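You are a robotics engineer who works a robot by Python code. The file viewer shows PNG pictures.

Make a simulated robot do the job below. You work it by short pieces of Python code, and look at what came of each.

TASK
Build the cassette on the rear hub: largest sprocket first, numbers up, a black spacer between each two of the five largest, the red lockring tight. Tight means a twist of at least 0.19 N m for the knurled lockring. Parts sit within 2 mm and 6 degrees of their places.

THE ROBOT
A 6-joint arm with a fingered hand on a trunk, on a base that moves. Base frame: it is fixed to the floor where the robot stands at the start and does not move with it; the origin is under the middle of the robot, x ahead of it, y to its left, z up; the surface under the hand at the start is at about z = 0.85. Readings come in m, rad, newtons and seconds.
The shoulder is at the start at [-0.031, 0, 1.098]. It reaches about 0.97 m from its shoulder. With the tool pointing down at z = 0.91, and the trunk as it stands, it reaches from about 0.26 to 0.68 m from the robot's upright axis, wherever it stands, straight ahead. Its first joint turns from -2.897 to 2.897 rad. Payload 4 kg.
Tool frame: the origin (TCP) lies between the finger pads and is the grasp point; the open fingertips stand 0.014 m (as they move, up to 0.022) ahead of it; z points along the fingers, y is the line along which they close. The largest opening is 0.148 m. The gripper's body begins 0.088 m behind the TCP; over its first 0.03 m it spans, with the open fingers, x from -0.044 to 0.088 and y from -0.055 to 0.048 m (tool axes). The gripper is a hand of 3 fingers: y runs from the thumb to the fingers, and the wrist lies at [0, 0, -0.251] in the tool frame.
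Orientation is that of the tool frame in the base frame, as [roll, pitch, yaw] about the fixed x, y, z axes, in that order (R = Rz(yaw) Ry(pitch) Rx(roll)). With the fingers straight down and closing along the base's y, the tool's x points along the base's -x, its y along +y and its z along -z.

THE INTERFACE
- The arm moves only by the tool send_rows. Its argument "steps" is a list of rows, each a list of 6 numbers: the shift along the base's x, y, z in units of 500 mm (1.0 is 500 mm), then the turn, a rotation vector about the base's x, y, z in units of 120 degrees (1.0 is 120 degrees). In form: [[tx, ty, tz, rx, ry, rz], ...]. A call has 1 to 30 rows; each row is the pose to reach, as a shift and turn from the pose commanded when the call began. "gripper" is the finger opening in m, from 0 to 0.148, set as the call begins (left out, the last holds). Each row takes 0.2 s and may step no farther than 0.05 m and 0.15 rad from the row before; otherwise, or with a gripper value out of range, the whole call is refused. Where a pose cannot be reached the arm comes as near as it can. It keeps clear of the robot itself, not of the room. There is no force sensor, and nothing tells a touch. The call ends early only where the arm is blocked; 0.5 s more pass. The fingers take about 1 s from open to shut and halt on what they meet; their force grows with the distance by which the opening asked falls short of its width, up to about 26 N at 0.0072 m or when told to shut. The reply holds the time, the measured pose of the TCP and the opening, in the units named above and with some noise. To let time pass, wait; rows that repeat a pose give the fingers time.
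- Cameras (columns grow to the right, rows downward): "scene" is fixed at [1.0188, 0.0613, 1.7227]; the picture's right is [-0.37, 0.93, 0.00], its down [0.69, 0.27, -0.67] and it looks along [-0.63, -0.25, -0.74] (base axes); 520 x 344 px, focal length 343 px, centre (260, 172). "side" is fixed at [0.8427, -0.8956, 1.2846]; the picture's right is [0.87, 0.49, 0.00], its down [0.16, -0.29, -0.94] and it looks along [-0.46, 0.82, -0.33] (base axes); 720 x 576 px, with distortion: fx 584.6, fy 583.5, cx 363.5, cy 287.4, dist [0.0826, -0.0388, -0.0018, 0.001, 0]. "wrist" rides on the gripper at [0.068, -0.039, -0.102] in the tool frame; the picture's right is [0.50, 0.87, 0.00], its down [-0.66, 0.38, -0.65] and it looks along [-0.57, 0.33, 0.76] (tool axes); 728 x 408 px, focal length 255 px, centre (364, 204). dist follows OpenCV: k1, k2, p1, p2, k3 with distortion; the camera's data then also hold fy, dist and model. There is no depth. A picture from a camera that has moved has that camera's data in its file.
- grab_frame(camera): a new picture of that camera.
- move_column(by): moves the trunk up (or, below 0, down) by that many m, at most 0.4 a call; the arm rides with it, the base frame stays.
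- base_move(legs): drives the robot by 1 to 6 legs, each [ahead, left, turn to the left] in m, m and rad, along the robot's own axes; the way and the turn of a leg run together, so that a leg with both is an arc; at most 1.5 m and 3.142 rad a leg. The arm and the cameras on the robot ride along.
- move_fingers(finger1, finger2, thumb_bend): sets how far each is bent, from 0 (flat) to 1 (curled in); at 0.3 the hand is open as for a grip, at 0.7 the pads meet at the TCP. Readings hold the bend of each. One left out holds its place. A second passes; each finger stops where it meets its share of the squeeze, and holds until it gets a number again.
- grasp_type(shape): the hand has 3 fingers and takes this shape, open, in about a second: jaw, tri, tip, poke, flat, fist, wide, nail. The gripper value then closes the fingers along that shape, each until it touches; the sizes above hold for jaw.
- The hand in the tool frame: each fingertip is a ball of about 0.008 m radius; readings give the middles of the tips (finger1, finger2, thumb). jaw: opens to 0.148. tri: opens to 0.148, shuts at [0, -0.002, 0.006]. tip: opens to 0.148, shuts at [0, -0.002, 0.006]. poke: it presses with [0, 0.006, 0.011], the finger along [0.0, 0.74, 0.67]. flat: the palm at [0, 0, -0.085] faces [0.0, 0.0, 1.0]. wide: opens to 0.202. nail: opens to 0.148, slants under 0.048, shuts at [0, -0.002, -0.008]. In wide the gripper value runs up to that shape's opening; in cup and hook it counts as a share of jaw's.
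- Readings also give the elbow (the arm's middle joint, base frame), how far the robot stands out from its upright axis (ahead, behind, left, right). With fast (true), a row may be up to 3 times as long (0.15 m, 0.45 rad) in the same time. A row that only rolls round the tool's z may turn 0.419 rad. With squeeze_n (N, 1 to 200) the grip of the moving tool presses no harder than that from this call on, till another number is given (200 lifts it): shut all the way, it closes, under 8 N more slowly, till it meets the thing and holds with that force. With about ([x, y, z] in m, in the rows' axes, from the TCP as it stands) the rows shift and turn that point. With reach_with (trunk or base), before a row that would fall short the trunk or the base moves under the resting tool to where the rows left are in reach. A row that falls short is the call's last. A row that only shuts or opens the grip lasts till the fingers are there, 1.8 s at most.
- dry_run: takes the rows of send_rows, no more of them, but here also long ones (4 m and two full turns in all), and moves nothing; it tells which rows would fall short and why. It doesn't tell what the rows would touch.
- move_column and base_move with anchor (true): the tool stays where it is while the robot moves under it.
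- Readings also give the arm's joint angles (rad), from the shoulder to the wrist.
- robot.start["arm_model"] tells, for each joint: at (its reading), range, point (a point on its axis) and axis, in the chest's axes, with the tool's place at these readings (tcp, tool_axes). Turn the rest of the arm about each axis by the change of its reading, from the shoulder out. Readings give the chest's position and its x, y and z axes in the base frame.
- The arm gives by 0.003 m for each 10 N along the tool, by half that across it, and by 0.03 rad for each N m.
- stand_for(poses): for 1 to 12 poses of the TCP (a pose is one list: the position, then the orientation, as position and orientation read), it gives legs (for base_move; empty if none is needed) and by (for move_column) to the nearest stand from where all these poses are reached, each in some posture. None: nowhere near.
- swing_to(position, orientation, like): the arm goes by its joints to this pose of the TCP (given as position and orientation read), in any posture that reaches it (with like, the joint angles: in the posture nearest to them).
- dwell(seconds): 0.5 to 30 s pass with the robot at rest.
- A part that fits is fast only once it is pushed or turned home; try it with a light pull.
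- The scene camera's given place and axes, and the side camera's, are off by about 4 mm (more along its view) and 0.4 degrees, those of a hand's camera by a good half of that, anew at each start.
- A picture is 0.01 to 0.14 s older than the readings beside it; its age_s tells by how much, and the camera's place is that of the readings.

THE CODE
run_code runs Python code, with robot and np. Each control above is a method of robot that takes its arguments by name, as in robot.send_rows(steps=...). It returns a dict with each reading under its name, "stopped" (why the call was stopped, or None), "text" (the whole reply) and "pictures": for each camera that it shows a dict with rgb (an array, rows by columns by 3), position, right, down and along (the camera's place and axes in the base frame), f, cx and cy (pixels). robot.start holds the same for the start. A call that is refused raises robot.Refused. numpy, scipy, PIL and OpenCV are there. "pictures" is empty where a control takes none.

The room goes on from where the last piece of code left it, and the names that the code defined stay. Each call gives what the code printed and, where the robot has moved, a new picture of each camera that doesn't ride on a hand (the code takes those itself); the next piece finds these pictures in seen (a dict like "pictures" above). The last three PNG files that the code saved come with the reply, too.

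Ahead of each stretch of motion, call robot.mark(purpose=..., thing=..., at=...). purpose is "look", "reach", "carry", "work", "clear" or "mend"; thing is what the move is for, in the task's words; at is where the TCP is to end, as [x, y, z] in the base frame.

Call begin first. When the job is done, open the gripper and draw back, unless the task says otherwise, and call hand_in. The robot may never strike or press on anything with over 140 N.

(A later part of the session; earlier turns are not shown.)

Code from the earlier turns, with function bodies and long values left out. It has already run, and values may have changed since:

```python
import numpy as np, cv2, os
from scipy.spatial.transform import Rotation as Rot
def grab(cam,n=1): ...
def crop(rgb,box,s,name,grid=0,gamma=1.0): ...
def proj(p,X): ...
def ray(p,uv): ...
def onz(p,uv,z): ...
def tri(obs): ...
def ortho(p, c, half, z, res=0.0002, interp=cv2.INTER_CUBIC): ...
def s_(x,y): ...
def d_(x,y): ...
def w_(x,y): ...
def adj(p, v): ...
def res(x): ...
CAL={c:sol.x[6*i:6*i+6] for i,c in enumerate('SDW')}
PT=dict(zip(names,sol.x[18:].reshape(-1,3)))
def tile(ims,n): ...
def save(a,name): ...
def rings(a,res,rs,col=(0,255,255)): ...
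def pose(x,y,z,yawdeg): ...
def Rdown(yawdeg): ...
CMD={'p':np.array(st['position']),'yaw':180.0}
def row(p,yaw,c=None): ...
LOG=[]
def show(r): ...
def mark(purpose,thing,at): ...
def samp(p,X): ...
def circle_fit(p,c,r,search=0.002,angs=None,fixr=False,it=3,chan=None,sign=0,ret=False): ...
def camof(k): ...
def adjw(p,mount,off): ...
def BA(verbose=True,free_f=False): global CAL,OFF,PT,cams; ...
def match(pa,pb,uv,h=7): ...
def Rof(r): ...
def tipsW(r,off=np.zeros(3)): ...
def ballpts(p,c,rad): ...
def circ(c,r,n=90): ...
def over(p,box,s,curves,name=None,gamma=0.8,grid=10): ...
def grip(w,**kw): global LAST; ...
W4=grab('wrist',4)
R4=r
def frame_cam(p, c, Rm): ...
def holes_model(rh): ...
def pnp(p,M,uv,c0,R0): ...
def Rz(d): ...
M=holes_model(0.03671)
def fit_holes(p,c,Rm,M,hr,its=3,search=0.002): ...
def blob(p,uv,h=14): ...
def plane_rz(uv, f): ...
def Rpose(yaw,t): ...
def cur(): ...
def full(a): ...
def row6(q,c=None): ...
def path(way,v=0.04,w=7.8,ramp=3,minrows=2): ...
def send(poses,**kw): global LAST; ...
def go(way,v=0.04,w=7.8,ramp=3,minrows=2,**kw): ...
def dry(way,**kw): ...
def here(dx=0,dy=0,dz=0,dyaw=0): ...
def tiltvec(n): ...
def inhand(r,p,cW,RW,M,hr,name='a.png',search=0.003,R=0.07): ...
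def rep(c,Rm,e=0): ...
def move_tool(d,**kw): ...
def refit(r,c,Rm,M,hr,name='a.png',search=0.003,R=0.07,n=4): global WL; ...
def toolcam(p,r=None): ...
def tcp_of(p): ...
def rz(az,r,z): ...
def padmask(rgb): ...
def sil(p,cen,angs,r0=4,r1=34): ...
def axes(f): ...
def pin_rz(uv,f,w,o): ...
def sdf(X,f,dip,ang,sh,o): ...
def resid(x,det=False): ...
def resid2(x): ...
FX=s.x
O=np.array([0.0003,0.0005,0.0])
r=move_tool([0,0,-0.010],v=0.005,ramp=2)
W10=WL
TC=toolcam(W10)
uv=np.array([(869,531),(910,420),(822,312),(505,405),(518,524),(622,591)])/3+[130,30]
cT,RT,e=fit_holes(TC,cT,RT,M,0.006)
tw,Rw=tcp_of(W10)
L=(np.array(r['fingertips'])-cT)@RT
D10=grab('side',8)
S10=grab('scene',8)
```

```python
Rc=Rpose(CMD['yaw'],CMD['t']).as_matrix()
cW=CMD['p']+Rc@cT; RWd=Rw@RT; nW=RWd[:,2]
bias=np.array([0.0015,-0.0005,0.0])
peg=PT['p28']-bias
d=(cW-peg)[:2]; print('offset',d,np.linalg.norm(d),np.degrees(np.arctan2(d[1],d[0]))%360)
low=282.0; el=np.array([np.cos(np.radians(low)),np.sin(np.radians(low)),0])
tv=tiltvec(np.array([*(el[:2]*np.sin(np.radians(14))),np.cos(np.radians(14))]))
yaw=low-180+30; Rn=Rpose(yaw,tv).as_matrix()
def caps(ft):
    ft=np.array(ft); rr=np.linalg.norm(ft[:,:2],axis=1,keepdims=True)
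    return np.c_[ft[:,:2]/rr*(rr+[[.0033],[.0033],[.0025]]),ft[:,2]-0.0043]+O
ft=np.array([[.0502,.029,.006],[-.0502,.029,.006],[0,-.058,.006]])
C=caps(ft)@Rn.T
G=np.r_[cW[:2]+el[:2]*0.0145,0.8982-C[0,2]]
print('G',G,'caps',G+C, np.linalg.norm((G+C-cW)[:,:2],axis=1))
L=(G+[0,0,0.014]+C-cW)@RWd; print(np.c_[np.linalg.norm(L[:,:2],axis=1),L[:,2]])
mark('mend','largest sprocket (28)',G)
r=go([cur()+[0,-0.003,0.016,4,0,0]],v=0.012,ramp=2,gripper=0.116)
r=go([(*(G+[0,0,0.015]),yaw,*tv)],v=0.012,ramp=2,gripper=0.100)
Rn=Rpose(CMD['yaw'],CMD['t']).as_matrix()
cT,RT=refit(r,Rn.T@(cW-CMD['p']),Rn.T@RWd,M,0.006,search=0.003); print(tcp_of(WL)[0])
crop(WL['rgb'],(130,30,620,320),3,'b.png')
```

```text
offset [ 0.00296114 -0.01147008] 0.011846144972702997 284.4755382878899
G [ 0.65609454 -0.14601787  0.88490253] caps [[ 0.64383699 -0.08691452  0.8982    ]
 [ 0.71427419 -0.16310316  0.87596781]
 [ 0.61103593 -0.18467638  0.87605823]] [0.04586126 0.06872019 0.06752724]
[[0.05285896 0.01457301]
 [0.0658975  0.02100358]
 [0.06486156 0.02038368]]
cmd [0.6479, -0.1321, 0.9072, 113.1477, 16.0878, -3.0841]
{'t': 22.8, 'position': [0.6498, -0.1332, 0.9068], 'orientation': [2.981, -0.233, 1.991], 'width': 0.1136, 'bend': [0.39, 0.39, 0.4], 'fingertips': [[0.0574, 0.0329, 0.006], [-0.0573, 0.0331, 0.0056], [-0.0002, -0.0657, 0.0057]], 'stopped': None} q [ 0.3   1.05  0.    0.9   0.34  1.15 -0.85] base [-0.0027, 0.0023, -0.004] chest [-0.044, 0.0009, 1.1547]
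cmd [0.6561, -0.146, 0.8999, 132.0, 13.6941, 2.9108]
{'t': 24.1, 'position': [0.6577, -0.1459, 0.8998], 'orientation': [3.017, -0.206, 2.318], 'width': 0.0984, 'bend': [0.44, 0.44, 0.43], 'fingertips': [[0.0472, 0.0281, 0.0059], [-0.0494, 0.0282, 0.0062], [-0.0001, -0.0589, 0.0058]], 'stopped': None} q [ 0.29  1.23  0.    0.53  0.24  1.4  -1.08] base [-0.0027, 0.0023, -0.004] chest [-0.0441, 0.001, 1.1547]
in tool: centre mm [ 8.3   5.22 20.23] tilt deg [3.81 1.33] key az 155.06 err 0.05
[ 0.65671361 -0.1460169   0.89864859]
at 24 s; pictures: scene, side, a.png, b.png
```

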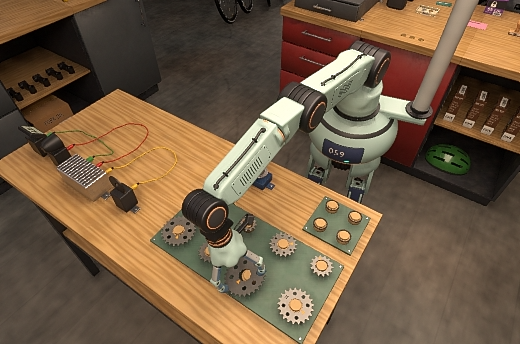

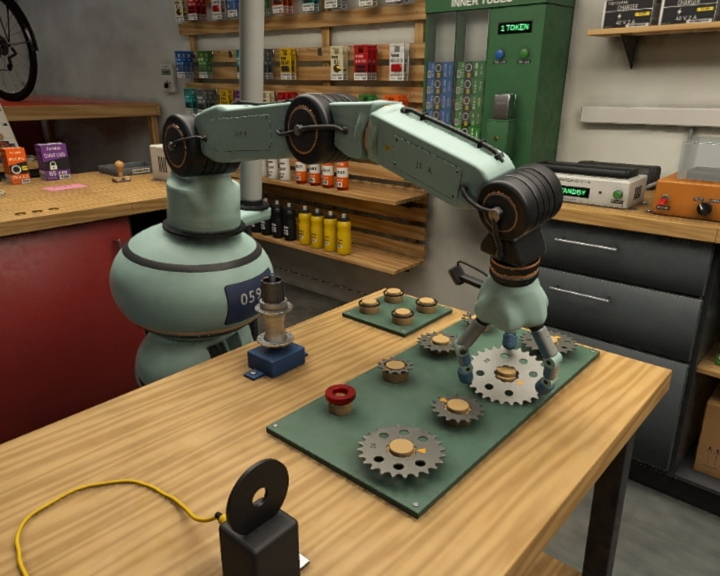

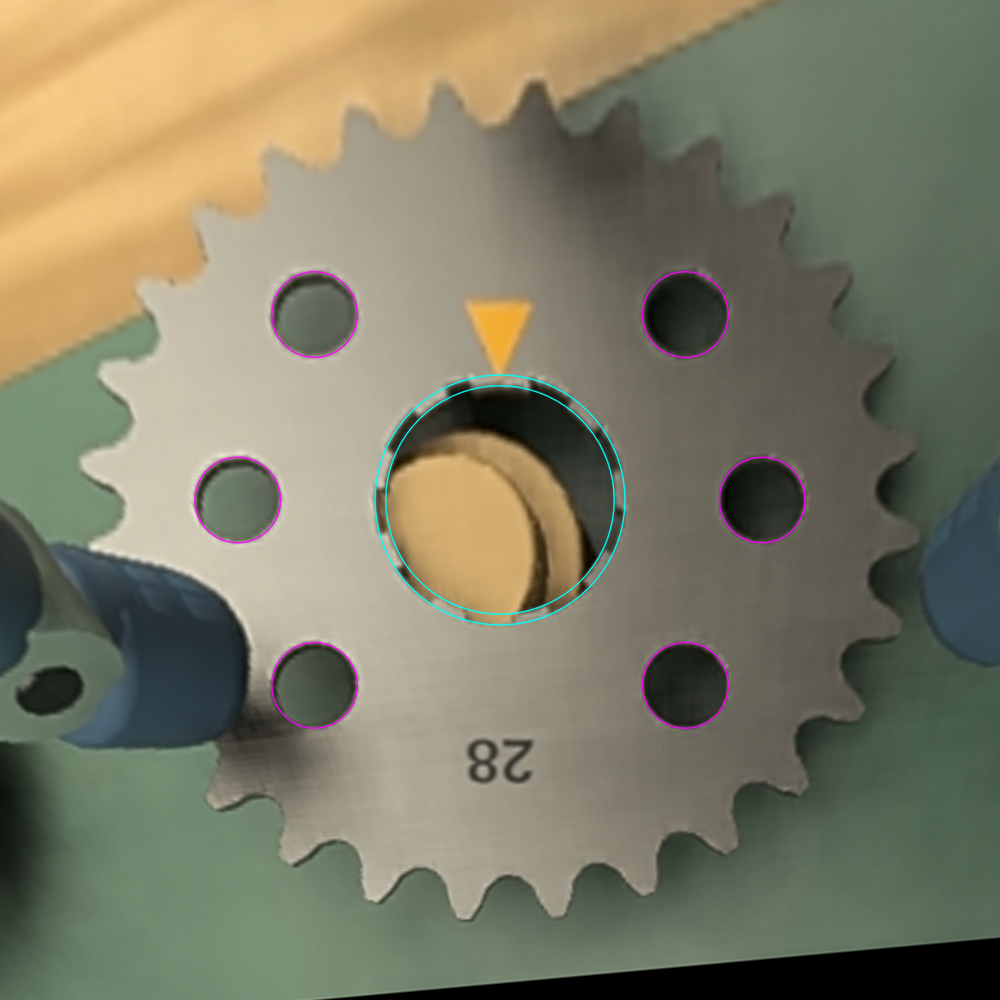

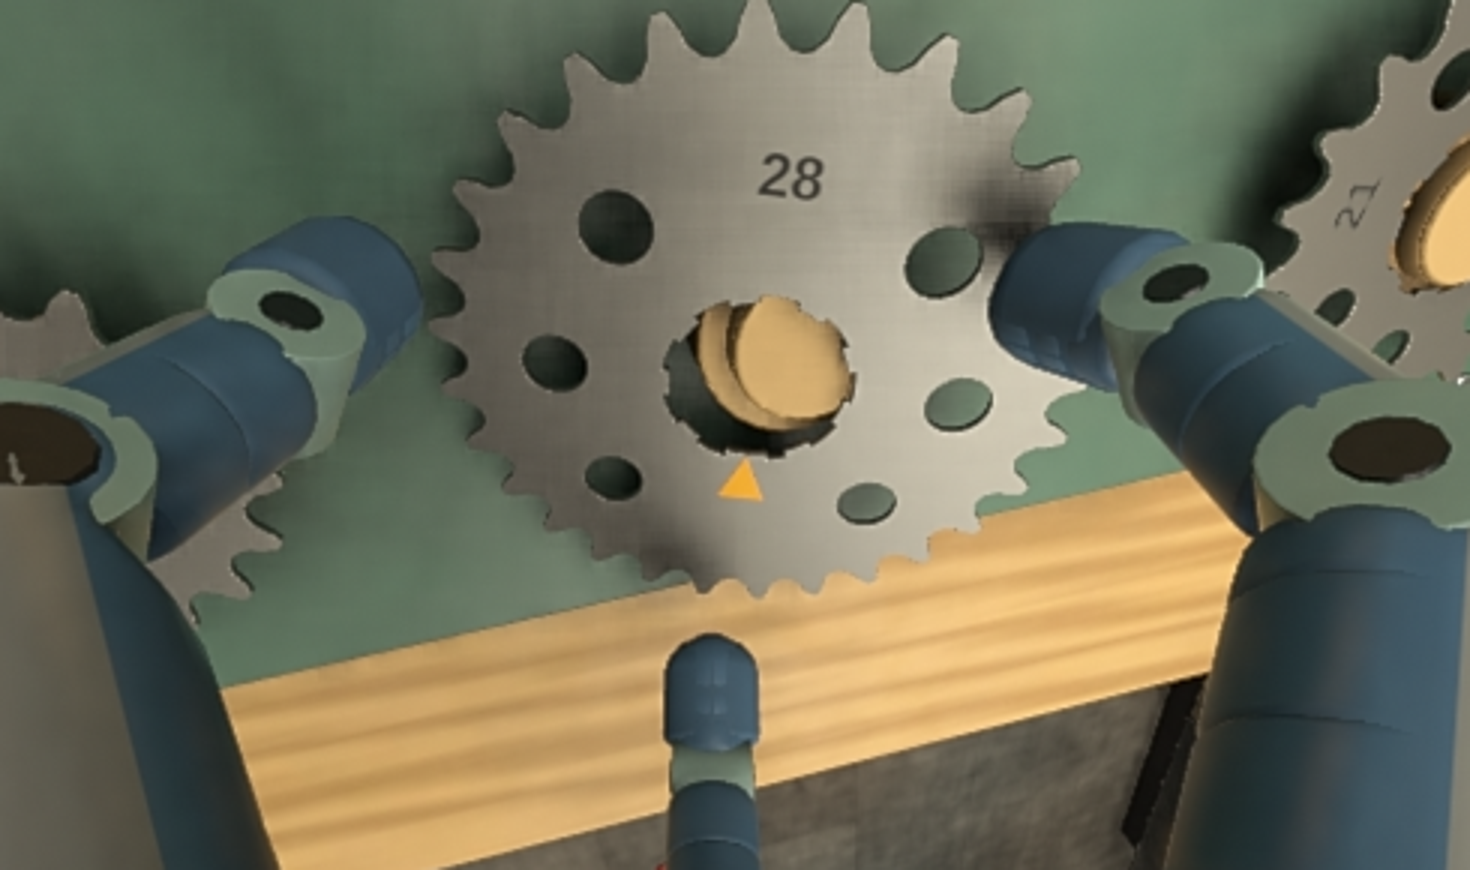

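```python
def locate(p,n,angs,rad=0.0141):
    pw=adj(p,CAL['W']); cc,rr,e=circle_fit(pw,PT[n],rad,0.002,angs=angs,fixr=True,chan=[1,0,0],sign=-1); return cc-PT[n],e
def state(angs):
    tw,Rw=tcp_of(WL); dd,e=locate(WL,'p28',angs); tw=tw-dd
    c=tw+Rw@cT; n=(Rw@RT)[:,2]; d=(c-PT['p28'])[:2]
    print('pegfit',np.round(dd*1000,1),round(e,2),'disc',np.round(c,4),'offset',np.round(d*1000,1),'tilt',round(np.degrees(np.arccos(n[2])),1),'low',round(np.degrees(np.arctan2(n[1],n[0]))%360))
    L=(caps(LAST['fingertips'])-cT)@RT; print('caps r,z',np.round(np.c_[np.linalg.norm(L[:,:2],axis=1),L[:,2]]*1000,1).tolist())
    Cw=tw+caps(LAST['fingertips'])@Rw.T; print('caps world',np.round(Cw,4).tolist(),np.round(np.linalg.norm((Cw-c)[:,:2],axis=1)*1000,1))
    return tw,Rw,c,n
tw,Rw,c,n=state(np.arange(215,360,5))
r=go([cur()+[*(el[:2]*0.001),-0.014,0,0,0]],v=0.004,ramp=2)
WL=grab('wrist',4); crop(WL['rgb'],(130,30,620,320),3,'b.png')
```

```text
pegfit [-0.8  0.5  0. ] 0.09 disc [ 0.655  -0.1323  0.8814] offset [  3.4 -11.5] tilt 17.9 low 284
caps r,z [[50.1, 15.2], [64.2, 21.7], [66.0, 20.8]]
caps world [[0.6467, -0.0901, 0.9112], [0.7146, -0.1635, 0.8898], [0.6119, -0.1858, 0.8897]] [43.  67.3 68.7]
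cmd [0.6563, -0.147, 0.8859, 132.0, 13.6941, 2.9108]
{'t': 25.4, 'position': [0.6578, -0.1477, 0.8852], 'orientation': [3.016, -0.208, 2.316], 'width': 0.099, 'bend': [0.43, 0.43, 0.44], 'fingertips': [[0.0511, 0.0289, 0.0058], [-0.0502, 0.0291, 0.0063], [-0.0001, -0.0589, 0.0058]], 'stopped': None} q [ 0.29  1.25  0.    0.52  0.25  1.39 -1.08] base [-0.0027, 0.0023, -0.004] chest [-0.0439, 0.0009, 1.1547]
at 25 s; pictures: scene, side, b.png
```

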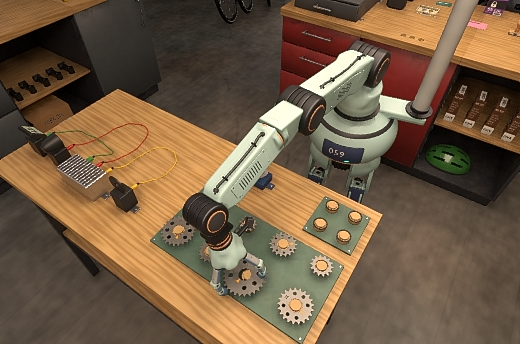

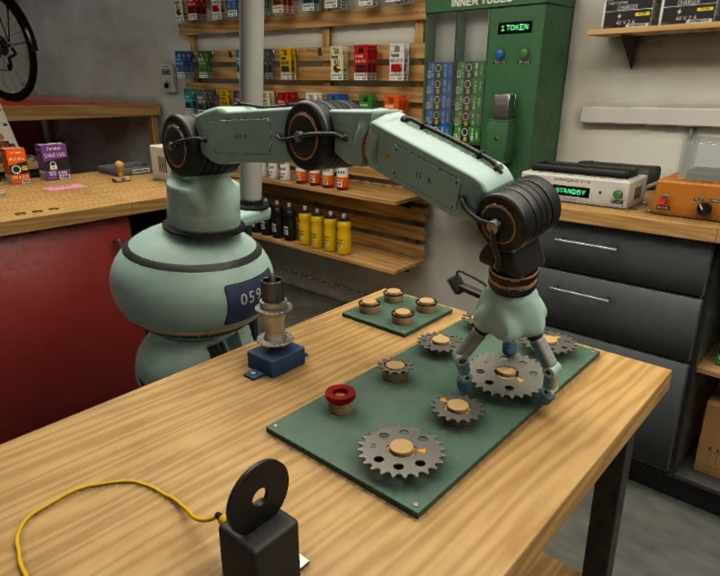

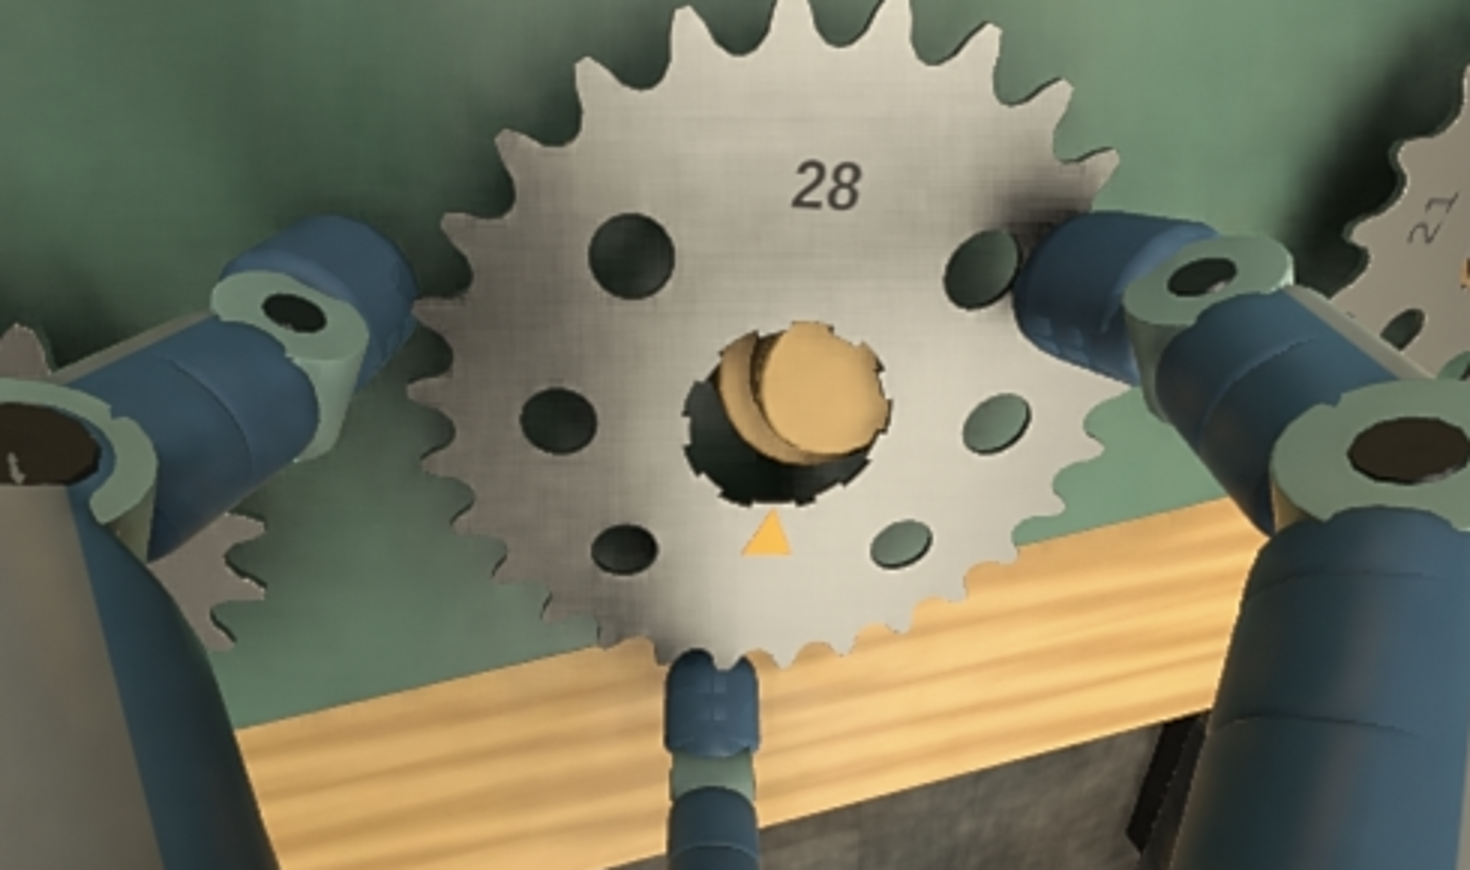

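```python
TC=toolcam(WL)
uv=np.array([(901,545),(996,423),(983,268),(632,256),(558,421),(624,550)])/3+[130,30]
cT,RT,e=pnp(TC,M,uv,cT,RT); cT,RT,e=fit_holes(TC,cT,RT,M,0.006); rep(cT,RT,e)
tw,Rw,c,n=state(np.arange(215,360,5))
```

```text
in tool: centre mm [12.04  7.48  4.49] tilt deg [-7.09 -4.25] key az 154.59 err 0.07
pegfit [-0.1 -0.5  0. ] 0.07 disc [ 0.6548 -0.1325  0.8834] offset [  3.2 -11.6] tilt 5.6 low 283
caps r,z [[47.4, 9.9], [69.0, -3.8], [69.4, -3.6]]
caps world [[0.6446, -0.0874, 0.8979], [0.7156, -0.1641, 0.8752], [0.6117, -0.1864, 0.8755]] [46.2 68.6 69. ]
at 25 s; pictures: none, as the robot has not moved
```

```python
d=np.r_[(PT['p28']-c)[:2],0]; d/=np.linalg.norm(d)
r=go([cur()+[*(d[:2]*0.015),0,0,0,0]],v=0.004,ramp=2)
WL=grab('wrist',4); crop(WL['rgb'],(130,30,620,320),3,'b.png')
```

```text
cmd [0.6523, -0.1325, 0.8859, 132.0, 13.6941, 2.9108]
{'t': 26.9, 'position': [0.6545, -0.1337, 0.887], 'orientation': [3.016, -0.206, 2.316], 'width': 0.1007, 'bend': [0.43, 0.43, 0.43], 'fingertips': [[0.0497, 0.029, 0.0061], [-0.0514, 0.029, 0.0059], [-0.0002, -0.0594, 0.0063]], 'stopped': None} q [ 0.28  1.2   0.    0.64  0.25  1.32 -1.08] base [-0.0027, 0.0023, -0.004] chest [-0.0439, 0.0008, 1.1547]
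at 27 s; pictures: scene, side, b.png
```

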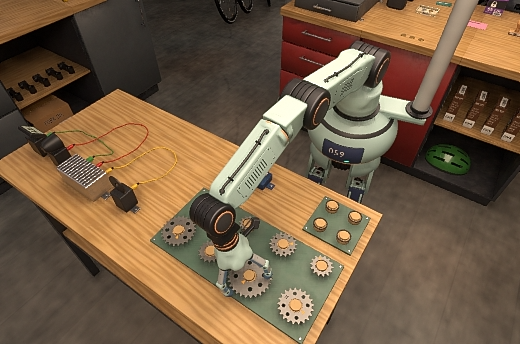

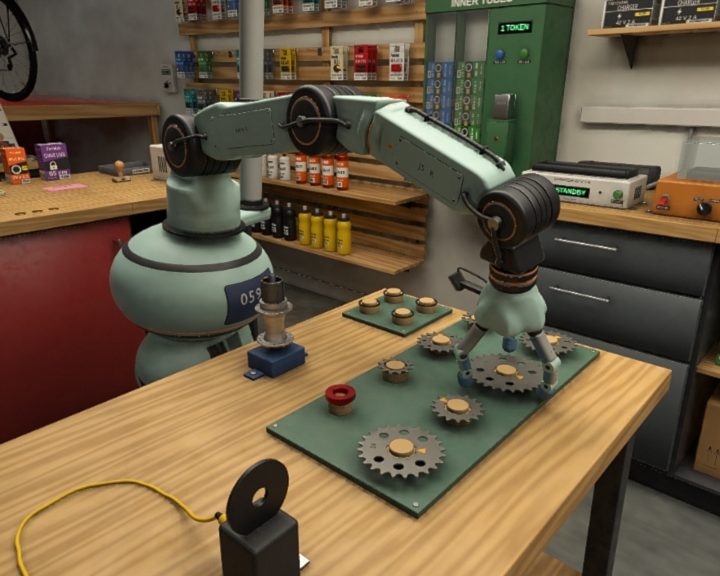

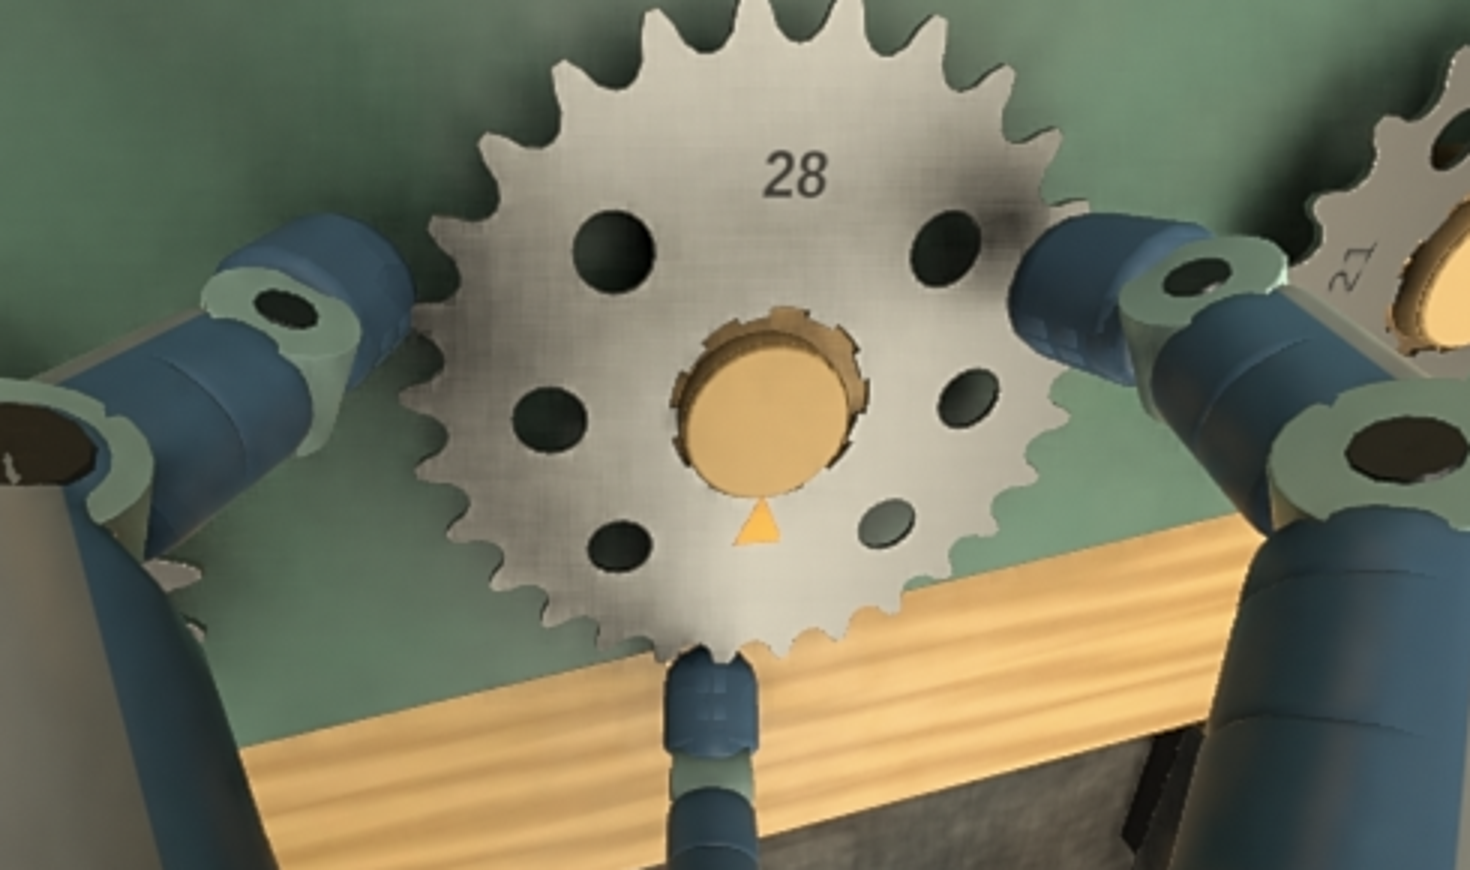

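```python
TC=toolcam(WL)
uv=np.array([(887,523),(968,397),(945,248),(614,252),(549,419),(619,546)])/3+[130,30]
cT,RT,e=pnp(TC,M,uv,cT,RT); cT,RT,e=fit_holes(TC,cT,RT,M,0.006); rep(cT,RT,e)
tw,Rw,c,n=state(np.arange(0,360,5))
print(np.degrees(np.arctan2((Rw@RT)[1,0],(Rw@RT)[0,0])), tw-CMD['p'])
```

```text
in tool: centre mm [10.53  5.73  9.47] tilt deg [-11.66  -6.92] key az 152.63 err 0.04
pegfit [0.3 0.2 0. ] 0.36 disc [ 0.6506 -0.119   0.878 ] offset [-1.   1.9] tilt 0.1 low 274
caps r,z [[46.2, 19.1], [69.7, -2.4], [68.3, -3.0]]
caps world [[0.6419, -0.0737, 0.8972], [0.7127, -0.1507, 0.8755], [0.6077, -0.1721, 0.8749]] [46.1 69.7 68.3]
-21.477014479738582 [ 0.00143055 -0.00000347 -0.00158402]
at 27 s; pictures: none, as the robot has not moved
```

```python
RWd=Rw@RT; bias=tw-CMD['p']
Rn=Rpose(132,[0,0]).as_matrix()
G=c-Rn@(O+[0,0,0.0005])-bias
mark('reach','largest sprocket (28)',G+bias)
t0=CMD['t'].copy()
r=go([cur()+[0,0,0.001,0,0,0],(G[0],G[1],G[2]+0.008,132,*(t0*0.8)),(*(G+[0,0,0.002]),132,*(t0*0.1)),(*G,132,0,0)],v=0.005,w=3,ramp=2,gripper=0.128)
cT,RT=refit(r,O+[0,0,0.0005],Rn.T@RWd,M,0.006,name=None); print(tcp_of(WL)[0])
crop(WL['rgb'],(130,30,620,320),3,'b.png')
```

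```text
cmd [0.649, -0.1196, 0.8801, 132.0, 0.0, 0.0]
{'t': 28.6, 'position': [0.6504, -0.1205, 0.881], 'orientation': [-3.141, -0.001, 2.305], 'width': 0.1285, 'bend': [0.36, 0.35, 0.35], 'fingertips': [[0.0623, 0.0361, 0.006], [-0.0628, 0.0363, 0.0063], [0.0, -0.0719, 0.0059]], 'stopped': None} q [ 0.18  1.05  0.    0.94  0.02  1.05 -0.92] base [-0.0027, 0.0023, -0.004] chest [-0.044, 0.0009, 1.1547]
in tool: centre mm [0.75 1.33 1.49] tilt deg [-0.05  0.08] key az 153.54 err 0.03
[ 0.65026161 -0.11952719  0.8806592 ]
at 29 s; pictures: scene, side, b.png
```

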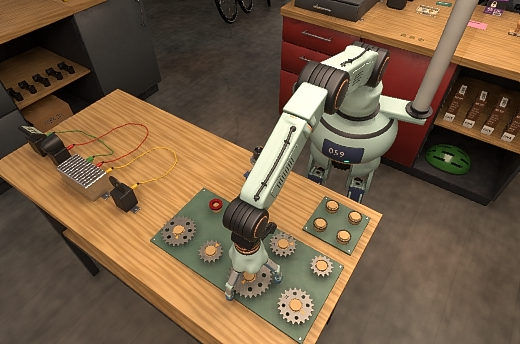

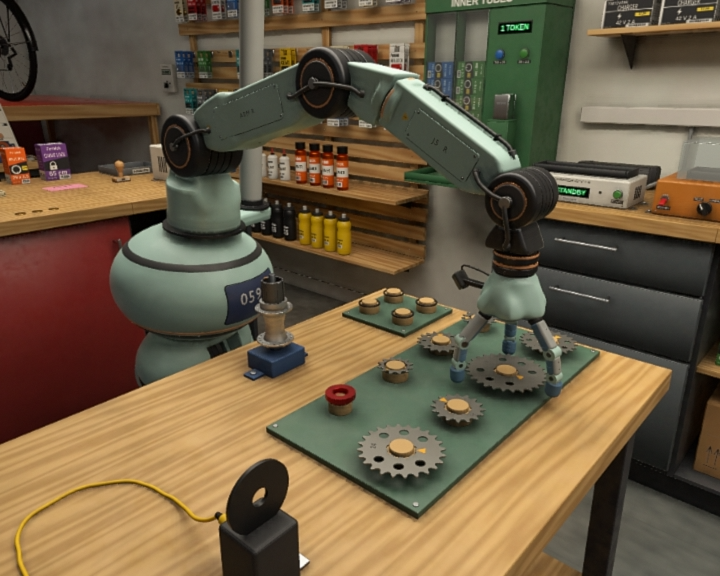

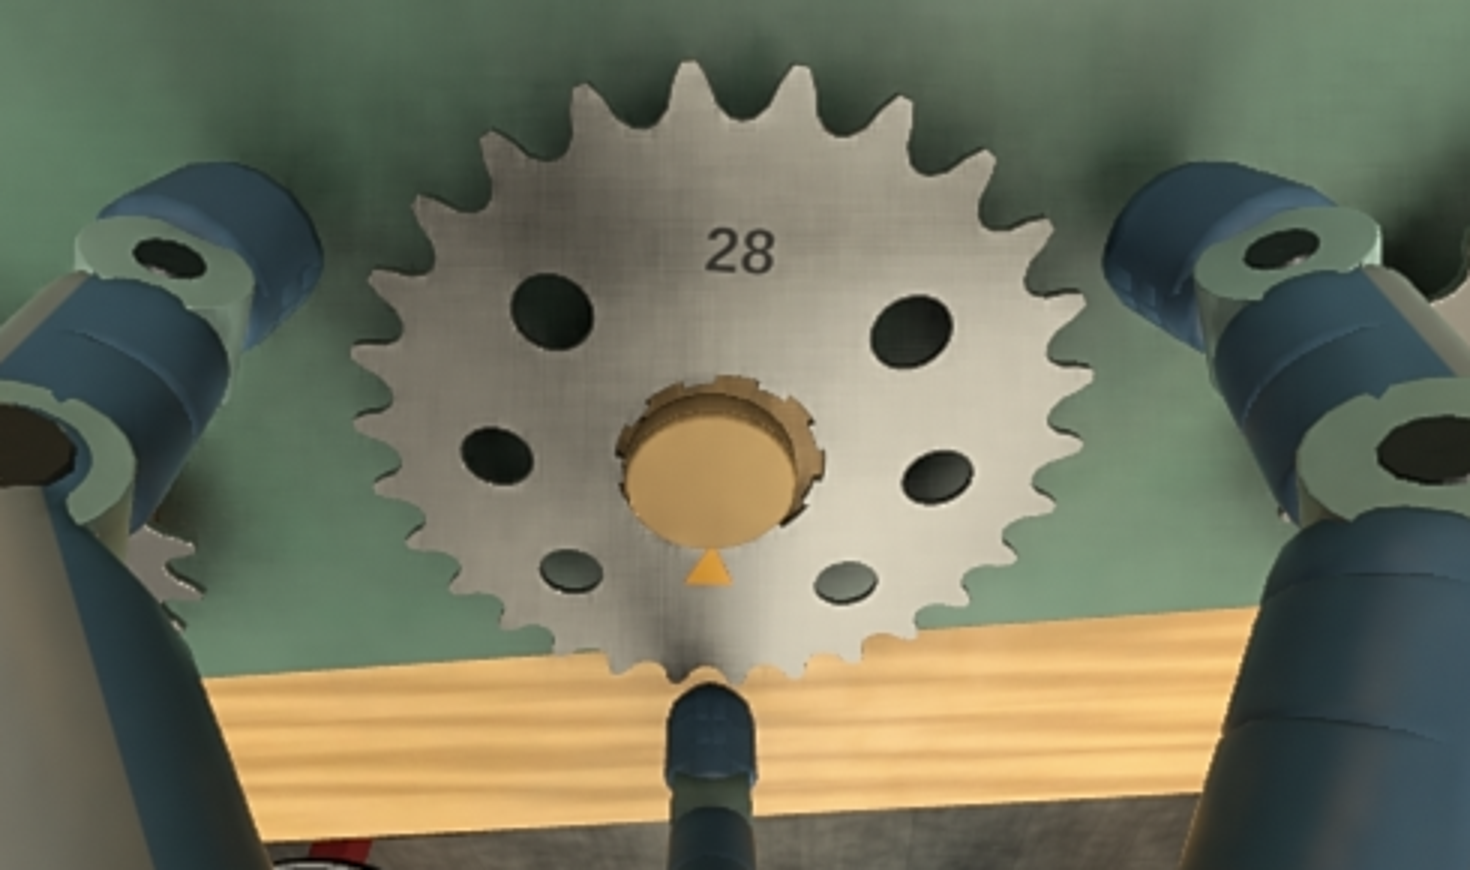

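```python
def grip(w,n=1,**kw):
    global LAST
    r=robot.send_rows(steps=[[0,0,0,0,0,0]]*n,gripper=w,**kw); LAST=r; LOG.append((cur(),{k:v for k,v in r.items() if k!='pictures'})); show(r); return r
def capinfo():
    L=(caps(LAST['fingertips'])-cT)@RT; print('caps r,z(up)',np.round(np.c_[np.linalg.norm(L[:,:2],axis=1),L[:,2]]*1000,1).tolist())
r=go([here(0,0,-0.0010)],minrows=1)
cT,RT=refit(r,cT,RT,M,0.006,name=None)
r=grip(0.112,n=4,squeeze_n=8)
cT,RT=refit(r,cT,RT,M,0.006,name=None); print(tcp_of(WL)[0]); capinfo()
crop(WL['rgb'],(130,30,620,320),3,'b.png')
```

```text
cmd [0.649, -0.1196, 0.8791, 132.0, 0.0, 0.0]
{'t': 28.9, 'position': [0.6507, -0.1202, 0.8798], 'orientation': [-3.141, 0.001, 2.305], 'width': 0.1285, 'bend': [0.36, 0.35, 0.35], 'fingertips': [[0.0623, 0.0361, 0.006], [-0.0628, 0.0363, 0.0063], [0.0, -0.0719, 0.0059]], 'stopped': None} q [ 0.18  1.05  0.    0.94  0.02  1.05 -0.92] base [-0.0027, 0.0023, -0.004] chest [-0.044, 0.0009, 1.1547]
in tool: centre mm [0.72 1.27 0.54] tilt deg [0.04 0.12] key az 153.52 err 0.02
{'t': 31.0, 'position': [0.6502, -0.1182, 0.8792], 'orientation': [3.14, -0.002, 2.305], 'width': 0.1097, 'bend': [0.41, 0.4, 0.41], 'fingertips': [[0.0544, 0.0299, 0.0061], [-0.0541, 0.0305, 0.0058], [-0.0004, -0.0653, 0.0064]], 'stopped': None} q [ 0.18  1.06  0.    0.94  0.02  1.05 -0.92] base [-0.0027, 0.0023, -0.004] chest [-0.0439, 0.0009, 1.1547]
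in tool: centre mm [-3.02  0.5   2.97] tilt deg [9.4  6.95] key az 147.82 err 1.54
[ 0.65114836 -0.11751489  0.87876874]
caps r,z(up) [[67.1, -12.6], [62.2, 6.3], [67.3, 8.6]]
at 31 s; pictures: scene, side, b.png
```

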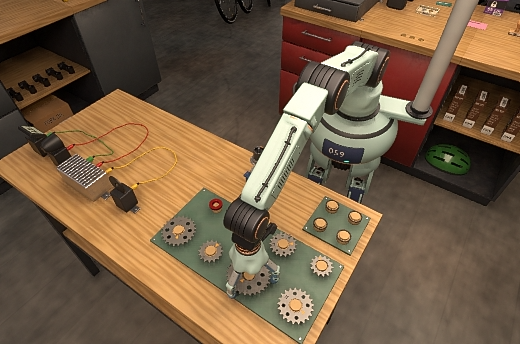

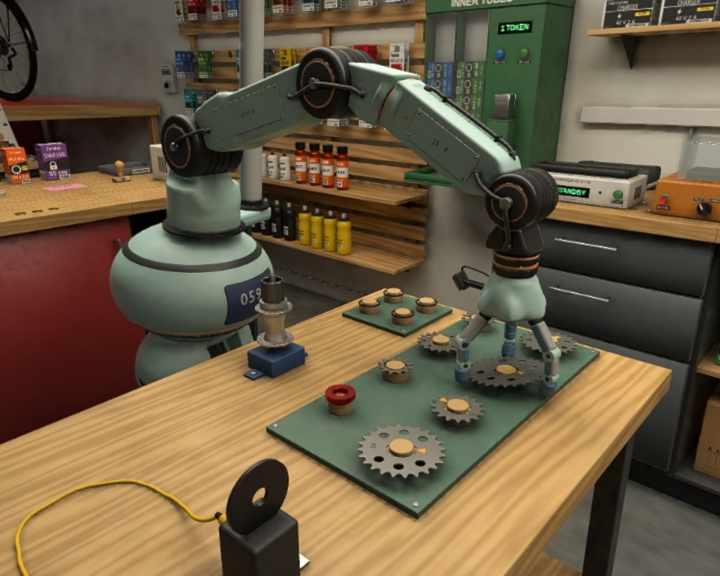

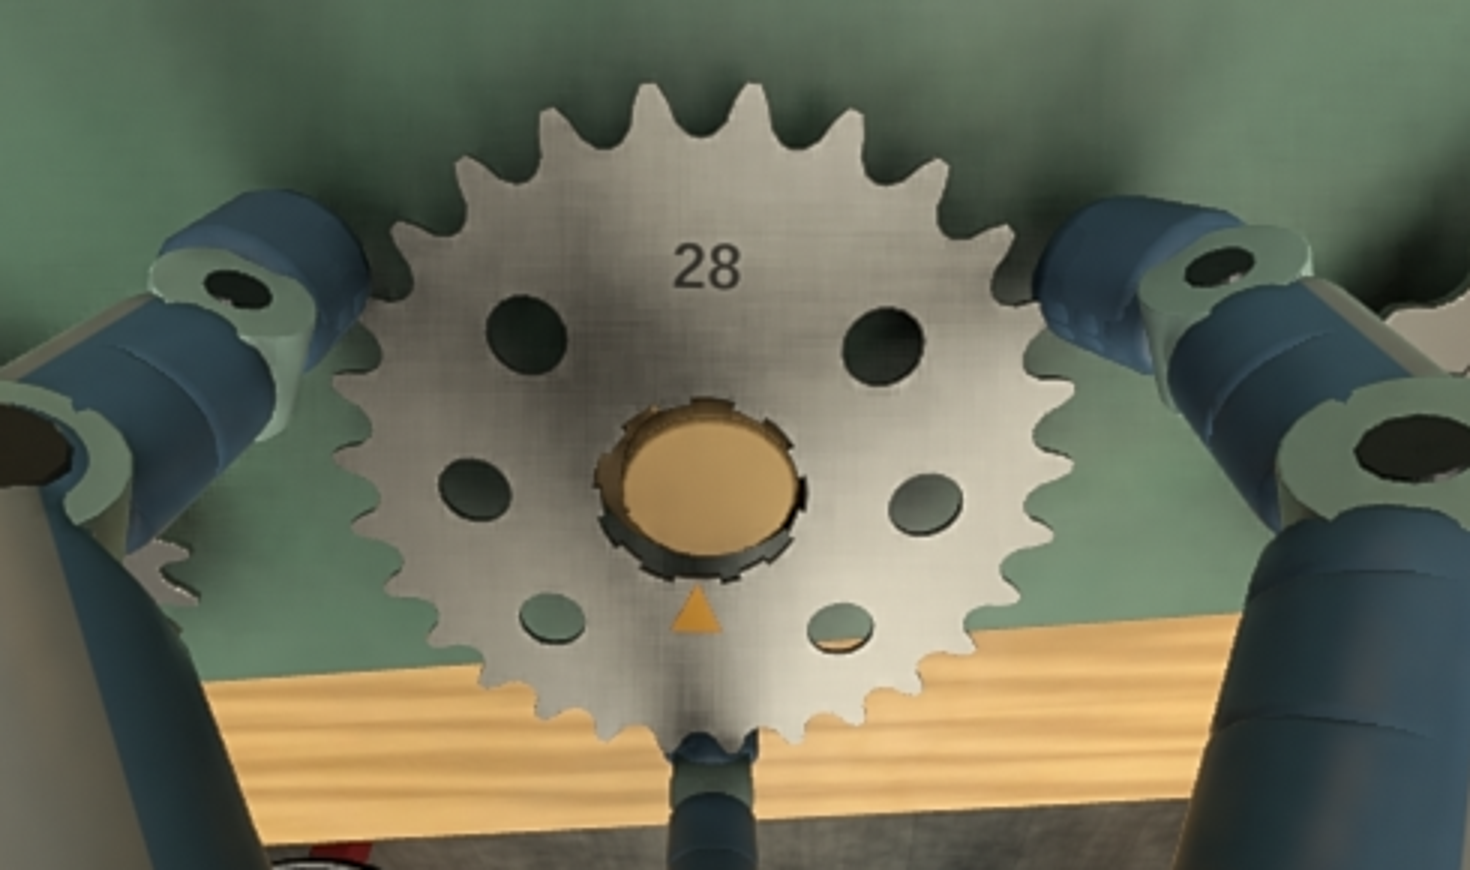

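```python
W11=WL; R11=r; TC=toolcam(WL)
uv=np.array([(840,628),(926,505),(883,346),(526,334),(475,490),(552,618)])/3+[130,30]
cT,RT,e=pnp(TC,M,uv,cT,RT); cT,RT,e=fit_holes(TC,cT,RT,M,0.006); rep(cT,RT,e); capinfo()
tw,Rw,c,n=state(np.arange(0,360,5))
def rimz(cT,RT,R=0.0575):
    out=[]
    for f in ['f1','f2','th']:
        er,_=axes(f); u=er-(er@RT[:,2])*RT[:,2]; u/=np.linalg.norm(u); out.append((cT+R*u)[2])
    return np.round(np.array(out)*1000,1)
print('top face z at f1,f2,th',rimz(cT,RT))
D11=grab('side',8); crop(D11['rgb'],(440,310,570,415),10,'a.png',10,0.6)
S11=grab('scene',8); crop(S11['rgb'],(205,235,290,305),12,'c.png',10,0.7)
cc,RR,e=fit_holes(toolcam(W4),np.array([0,0,-.0125]),Rof(R4).T@Rot.from_euler('xyz',[12.6,-6.5,-28],degrees=True).as_matrix(),M,0.006); rep(cc,RR,e); print(rimz(cc,RR))
L=(caps(R4['fingertips'])-cc)@RR; print(np.round(np.c_[np.linalg.norm(L[:,:2],axis=1),L[:,2]]*1000,1).tolist())
```

```text
in tool: centre mm [-2.73 -0.46 -3.95] tilt deg [-8.42  6.07] key az 151.73 err 0.02
caps r,z(up) [[68.7, -0.2], [61.3, -16.8], [67.1, 1.5]]
pegfit [1.1 2.5 0. ] 0.21 disc [ 0.6515 -0.1223  0.8827] offset [-0.1 -1.5] tilt 10.4 low 168
caps r,z [[68.7, -0.2], [61.3, -16.8], [67.1, 1.5]]
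caps world [[0.6351, -0.0558, 0.877], [0.7122, -0.1402, 0.8772], [0.6002, -0.1652, 0.8766]] [68.5 63.3 66.9]
top face z at f1,f2,th [  0.3 -14.3   2.1]
in tool: centre mm [  0.56   1.08 -13.04] tilt deg [ 0.21 14.43] key az 151.15 err 0.06
[-20.3 -19.9   1.4]
[[52.8, -20.5], [53.3, -19.0], [65.0, 2.1]]
at 31 s; pictures: a.png, c.png
```

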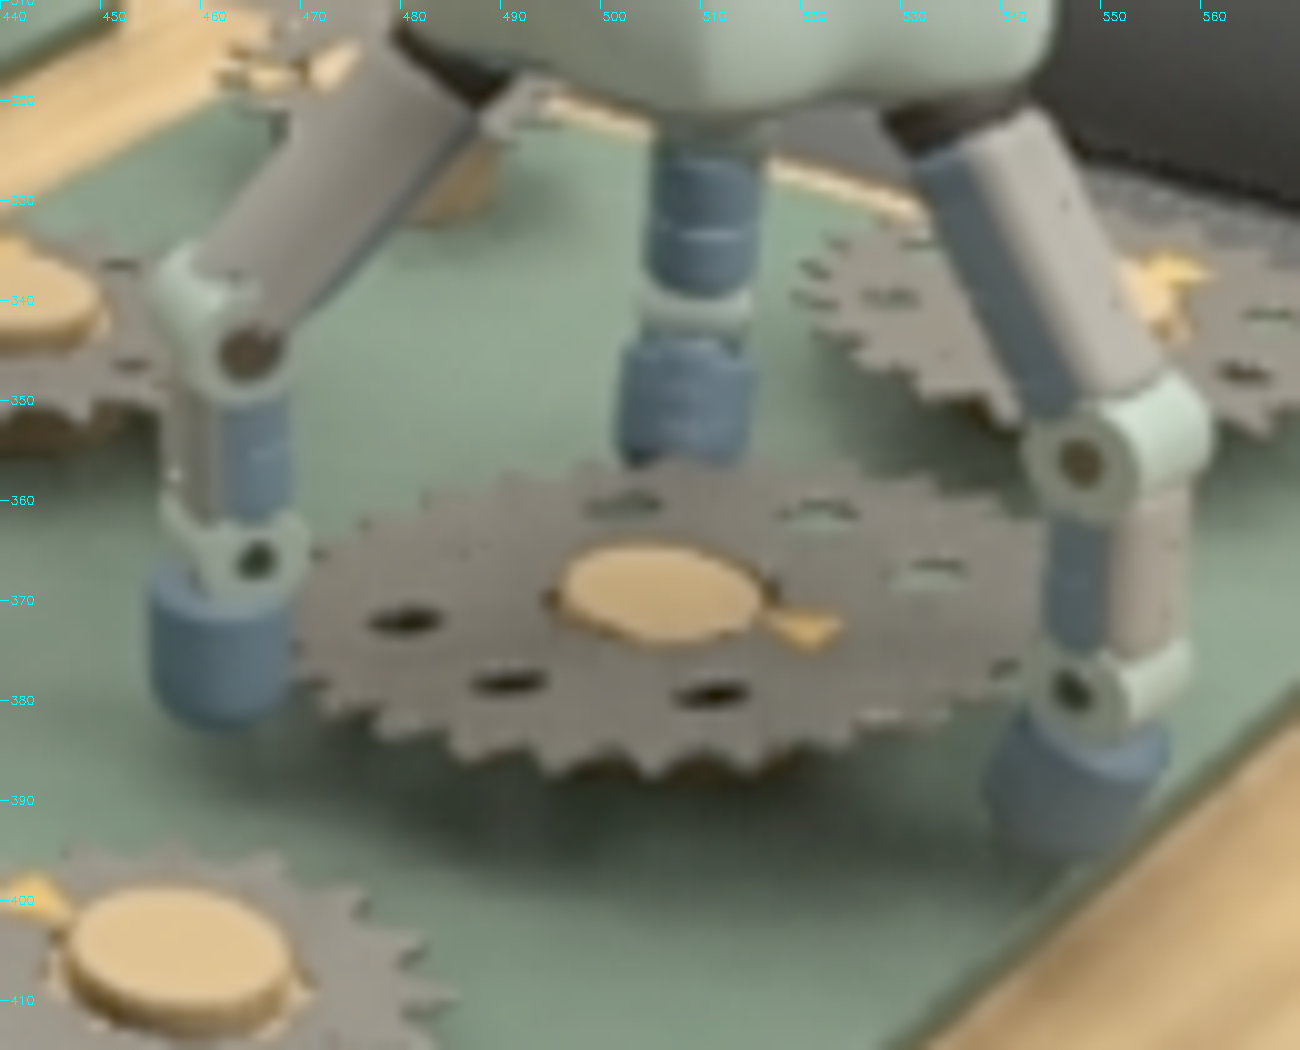

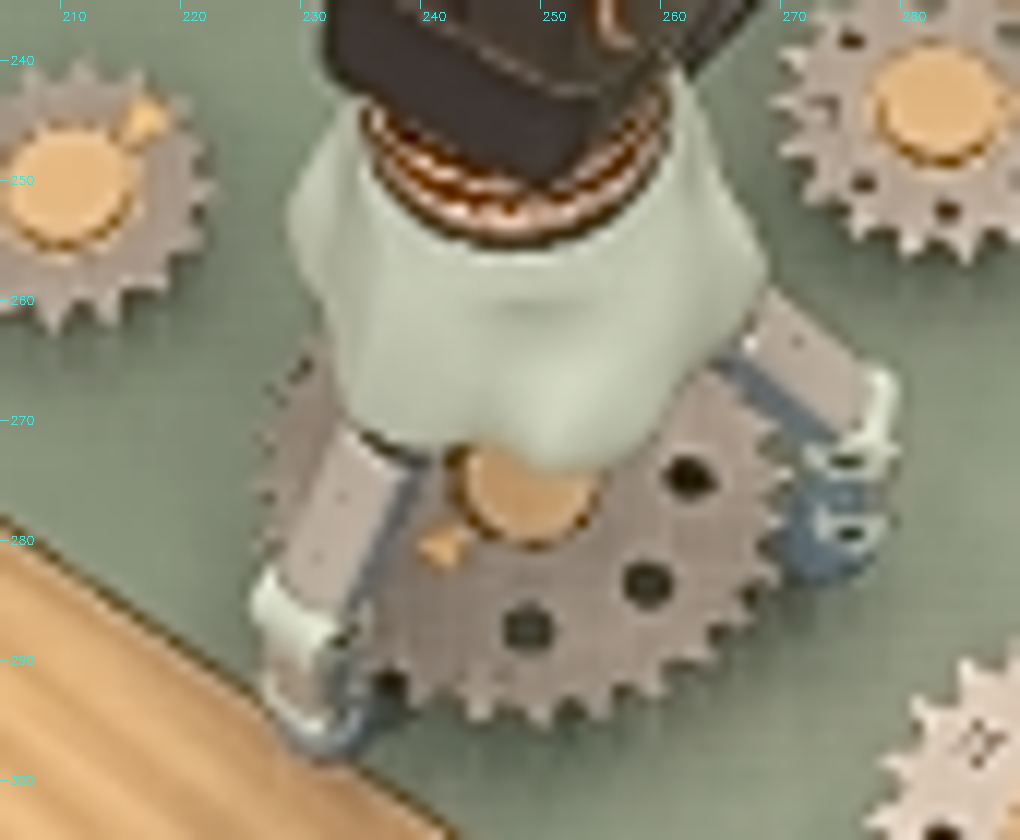

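```python
mark('carry','largest sprocket (28)',[0.3169,-0.2279,0.96])
r=go([here(0,0,0.005)],v=0.002,ramp=1)
cT,RT=refit(r,cT,RT,M,0.006,name=None); print(tcp_of(WL)[0],rimz(cT,RT)); capinfo()
crop(WL['rgb'],(130,30,620,320),3,'b.png')
```

```text
cmd [0.649, -0.1196, 0.8841, 132.0, 0.0, 0.0]
{'t': 32.1, 'position': [0.6515, -0.1206, 0.8849], 'orientation': [3.14, -0.001, 2.305], 'width': 0.1125, 'bend': [0.4, 0.39, 0.4], 'fingertips': [[0.0554, 0.0311, 0.0058], [-0.0564, 0.0331, 0.0061], [-0.0004, -0.0653, 0.0064]], 'stopped': None} q [ 0.18  1.04  0.    0.94  0.02  1.06 -0.92] base [-0.0027, 0.0023, -0.004] chest [-0.0439, 0.0009, 1.1547]
in tool: centre mm [-0.32 -3.6  -5.45] tilt deg [-14.83  22.91] key az 152.87 err 1.56
[ 0.64891612 -0.1213295   0.88282309] [ -4.2 -29.1  16.6]
caps r,z(up) [[69.6, -5.6], [60.2, -37.1], [61.3, 18.9]]
at 32 s; pictures: scene, side, b.png
```

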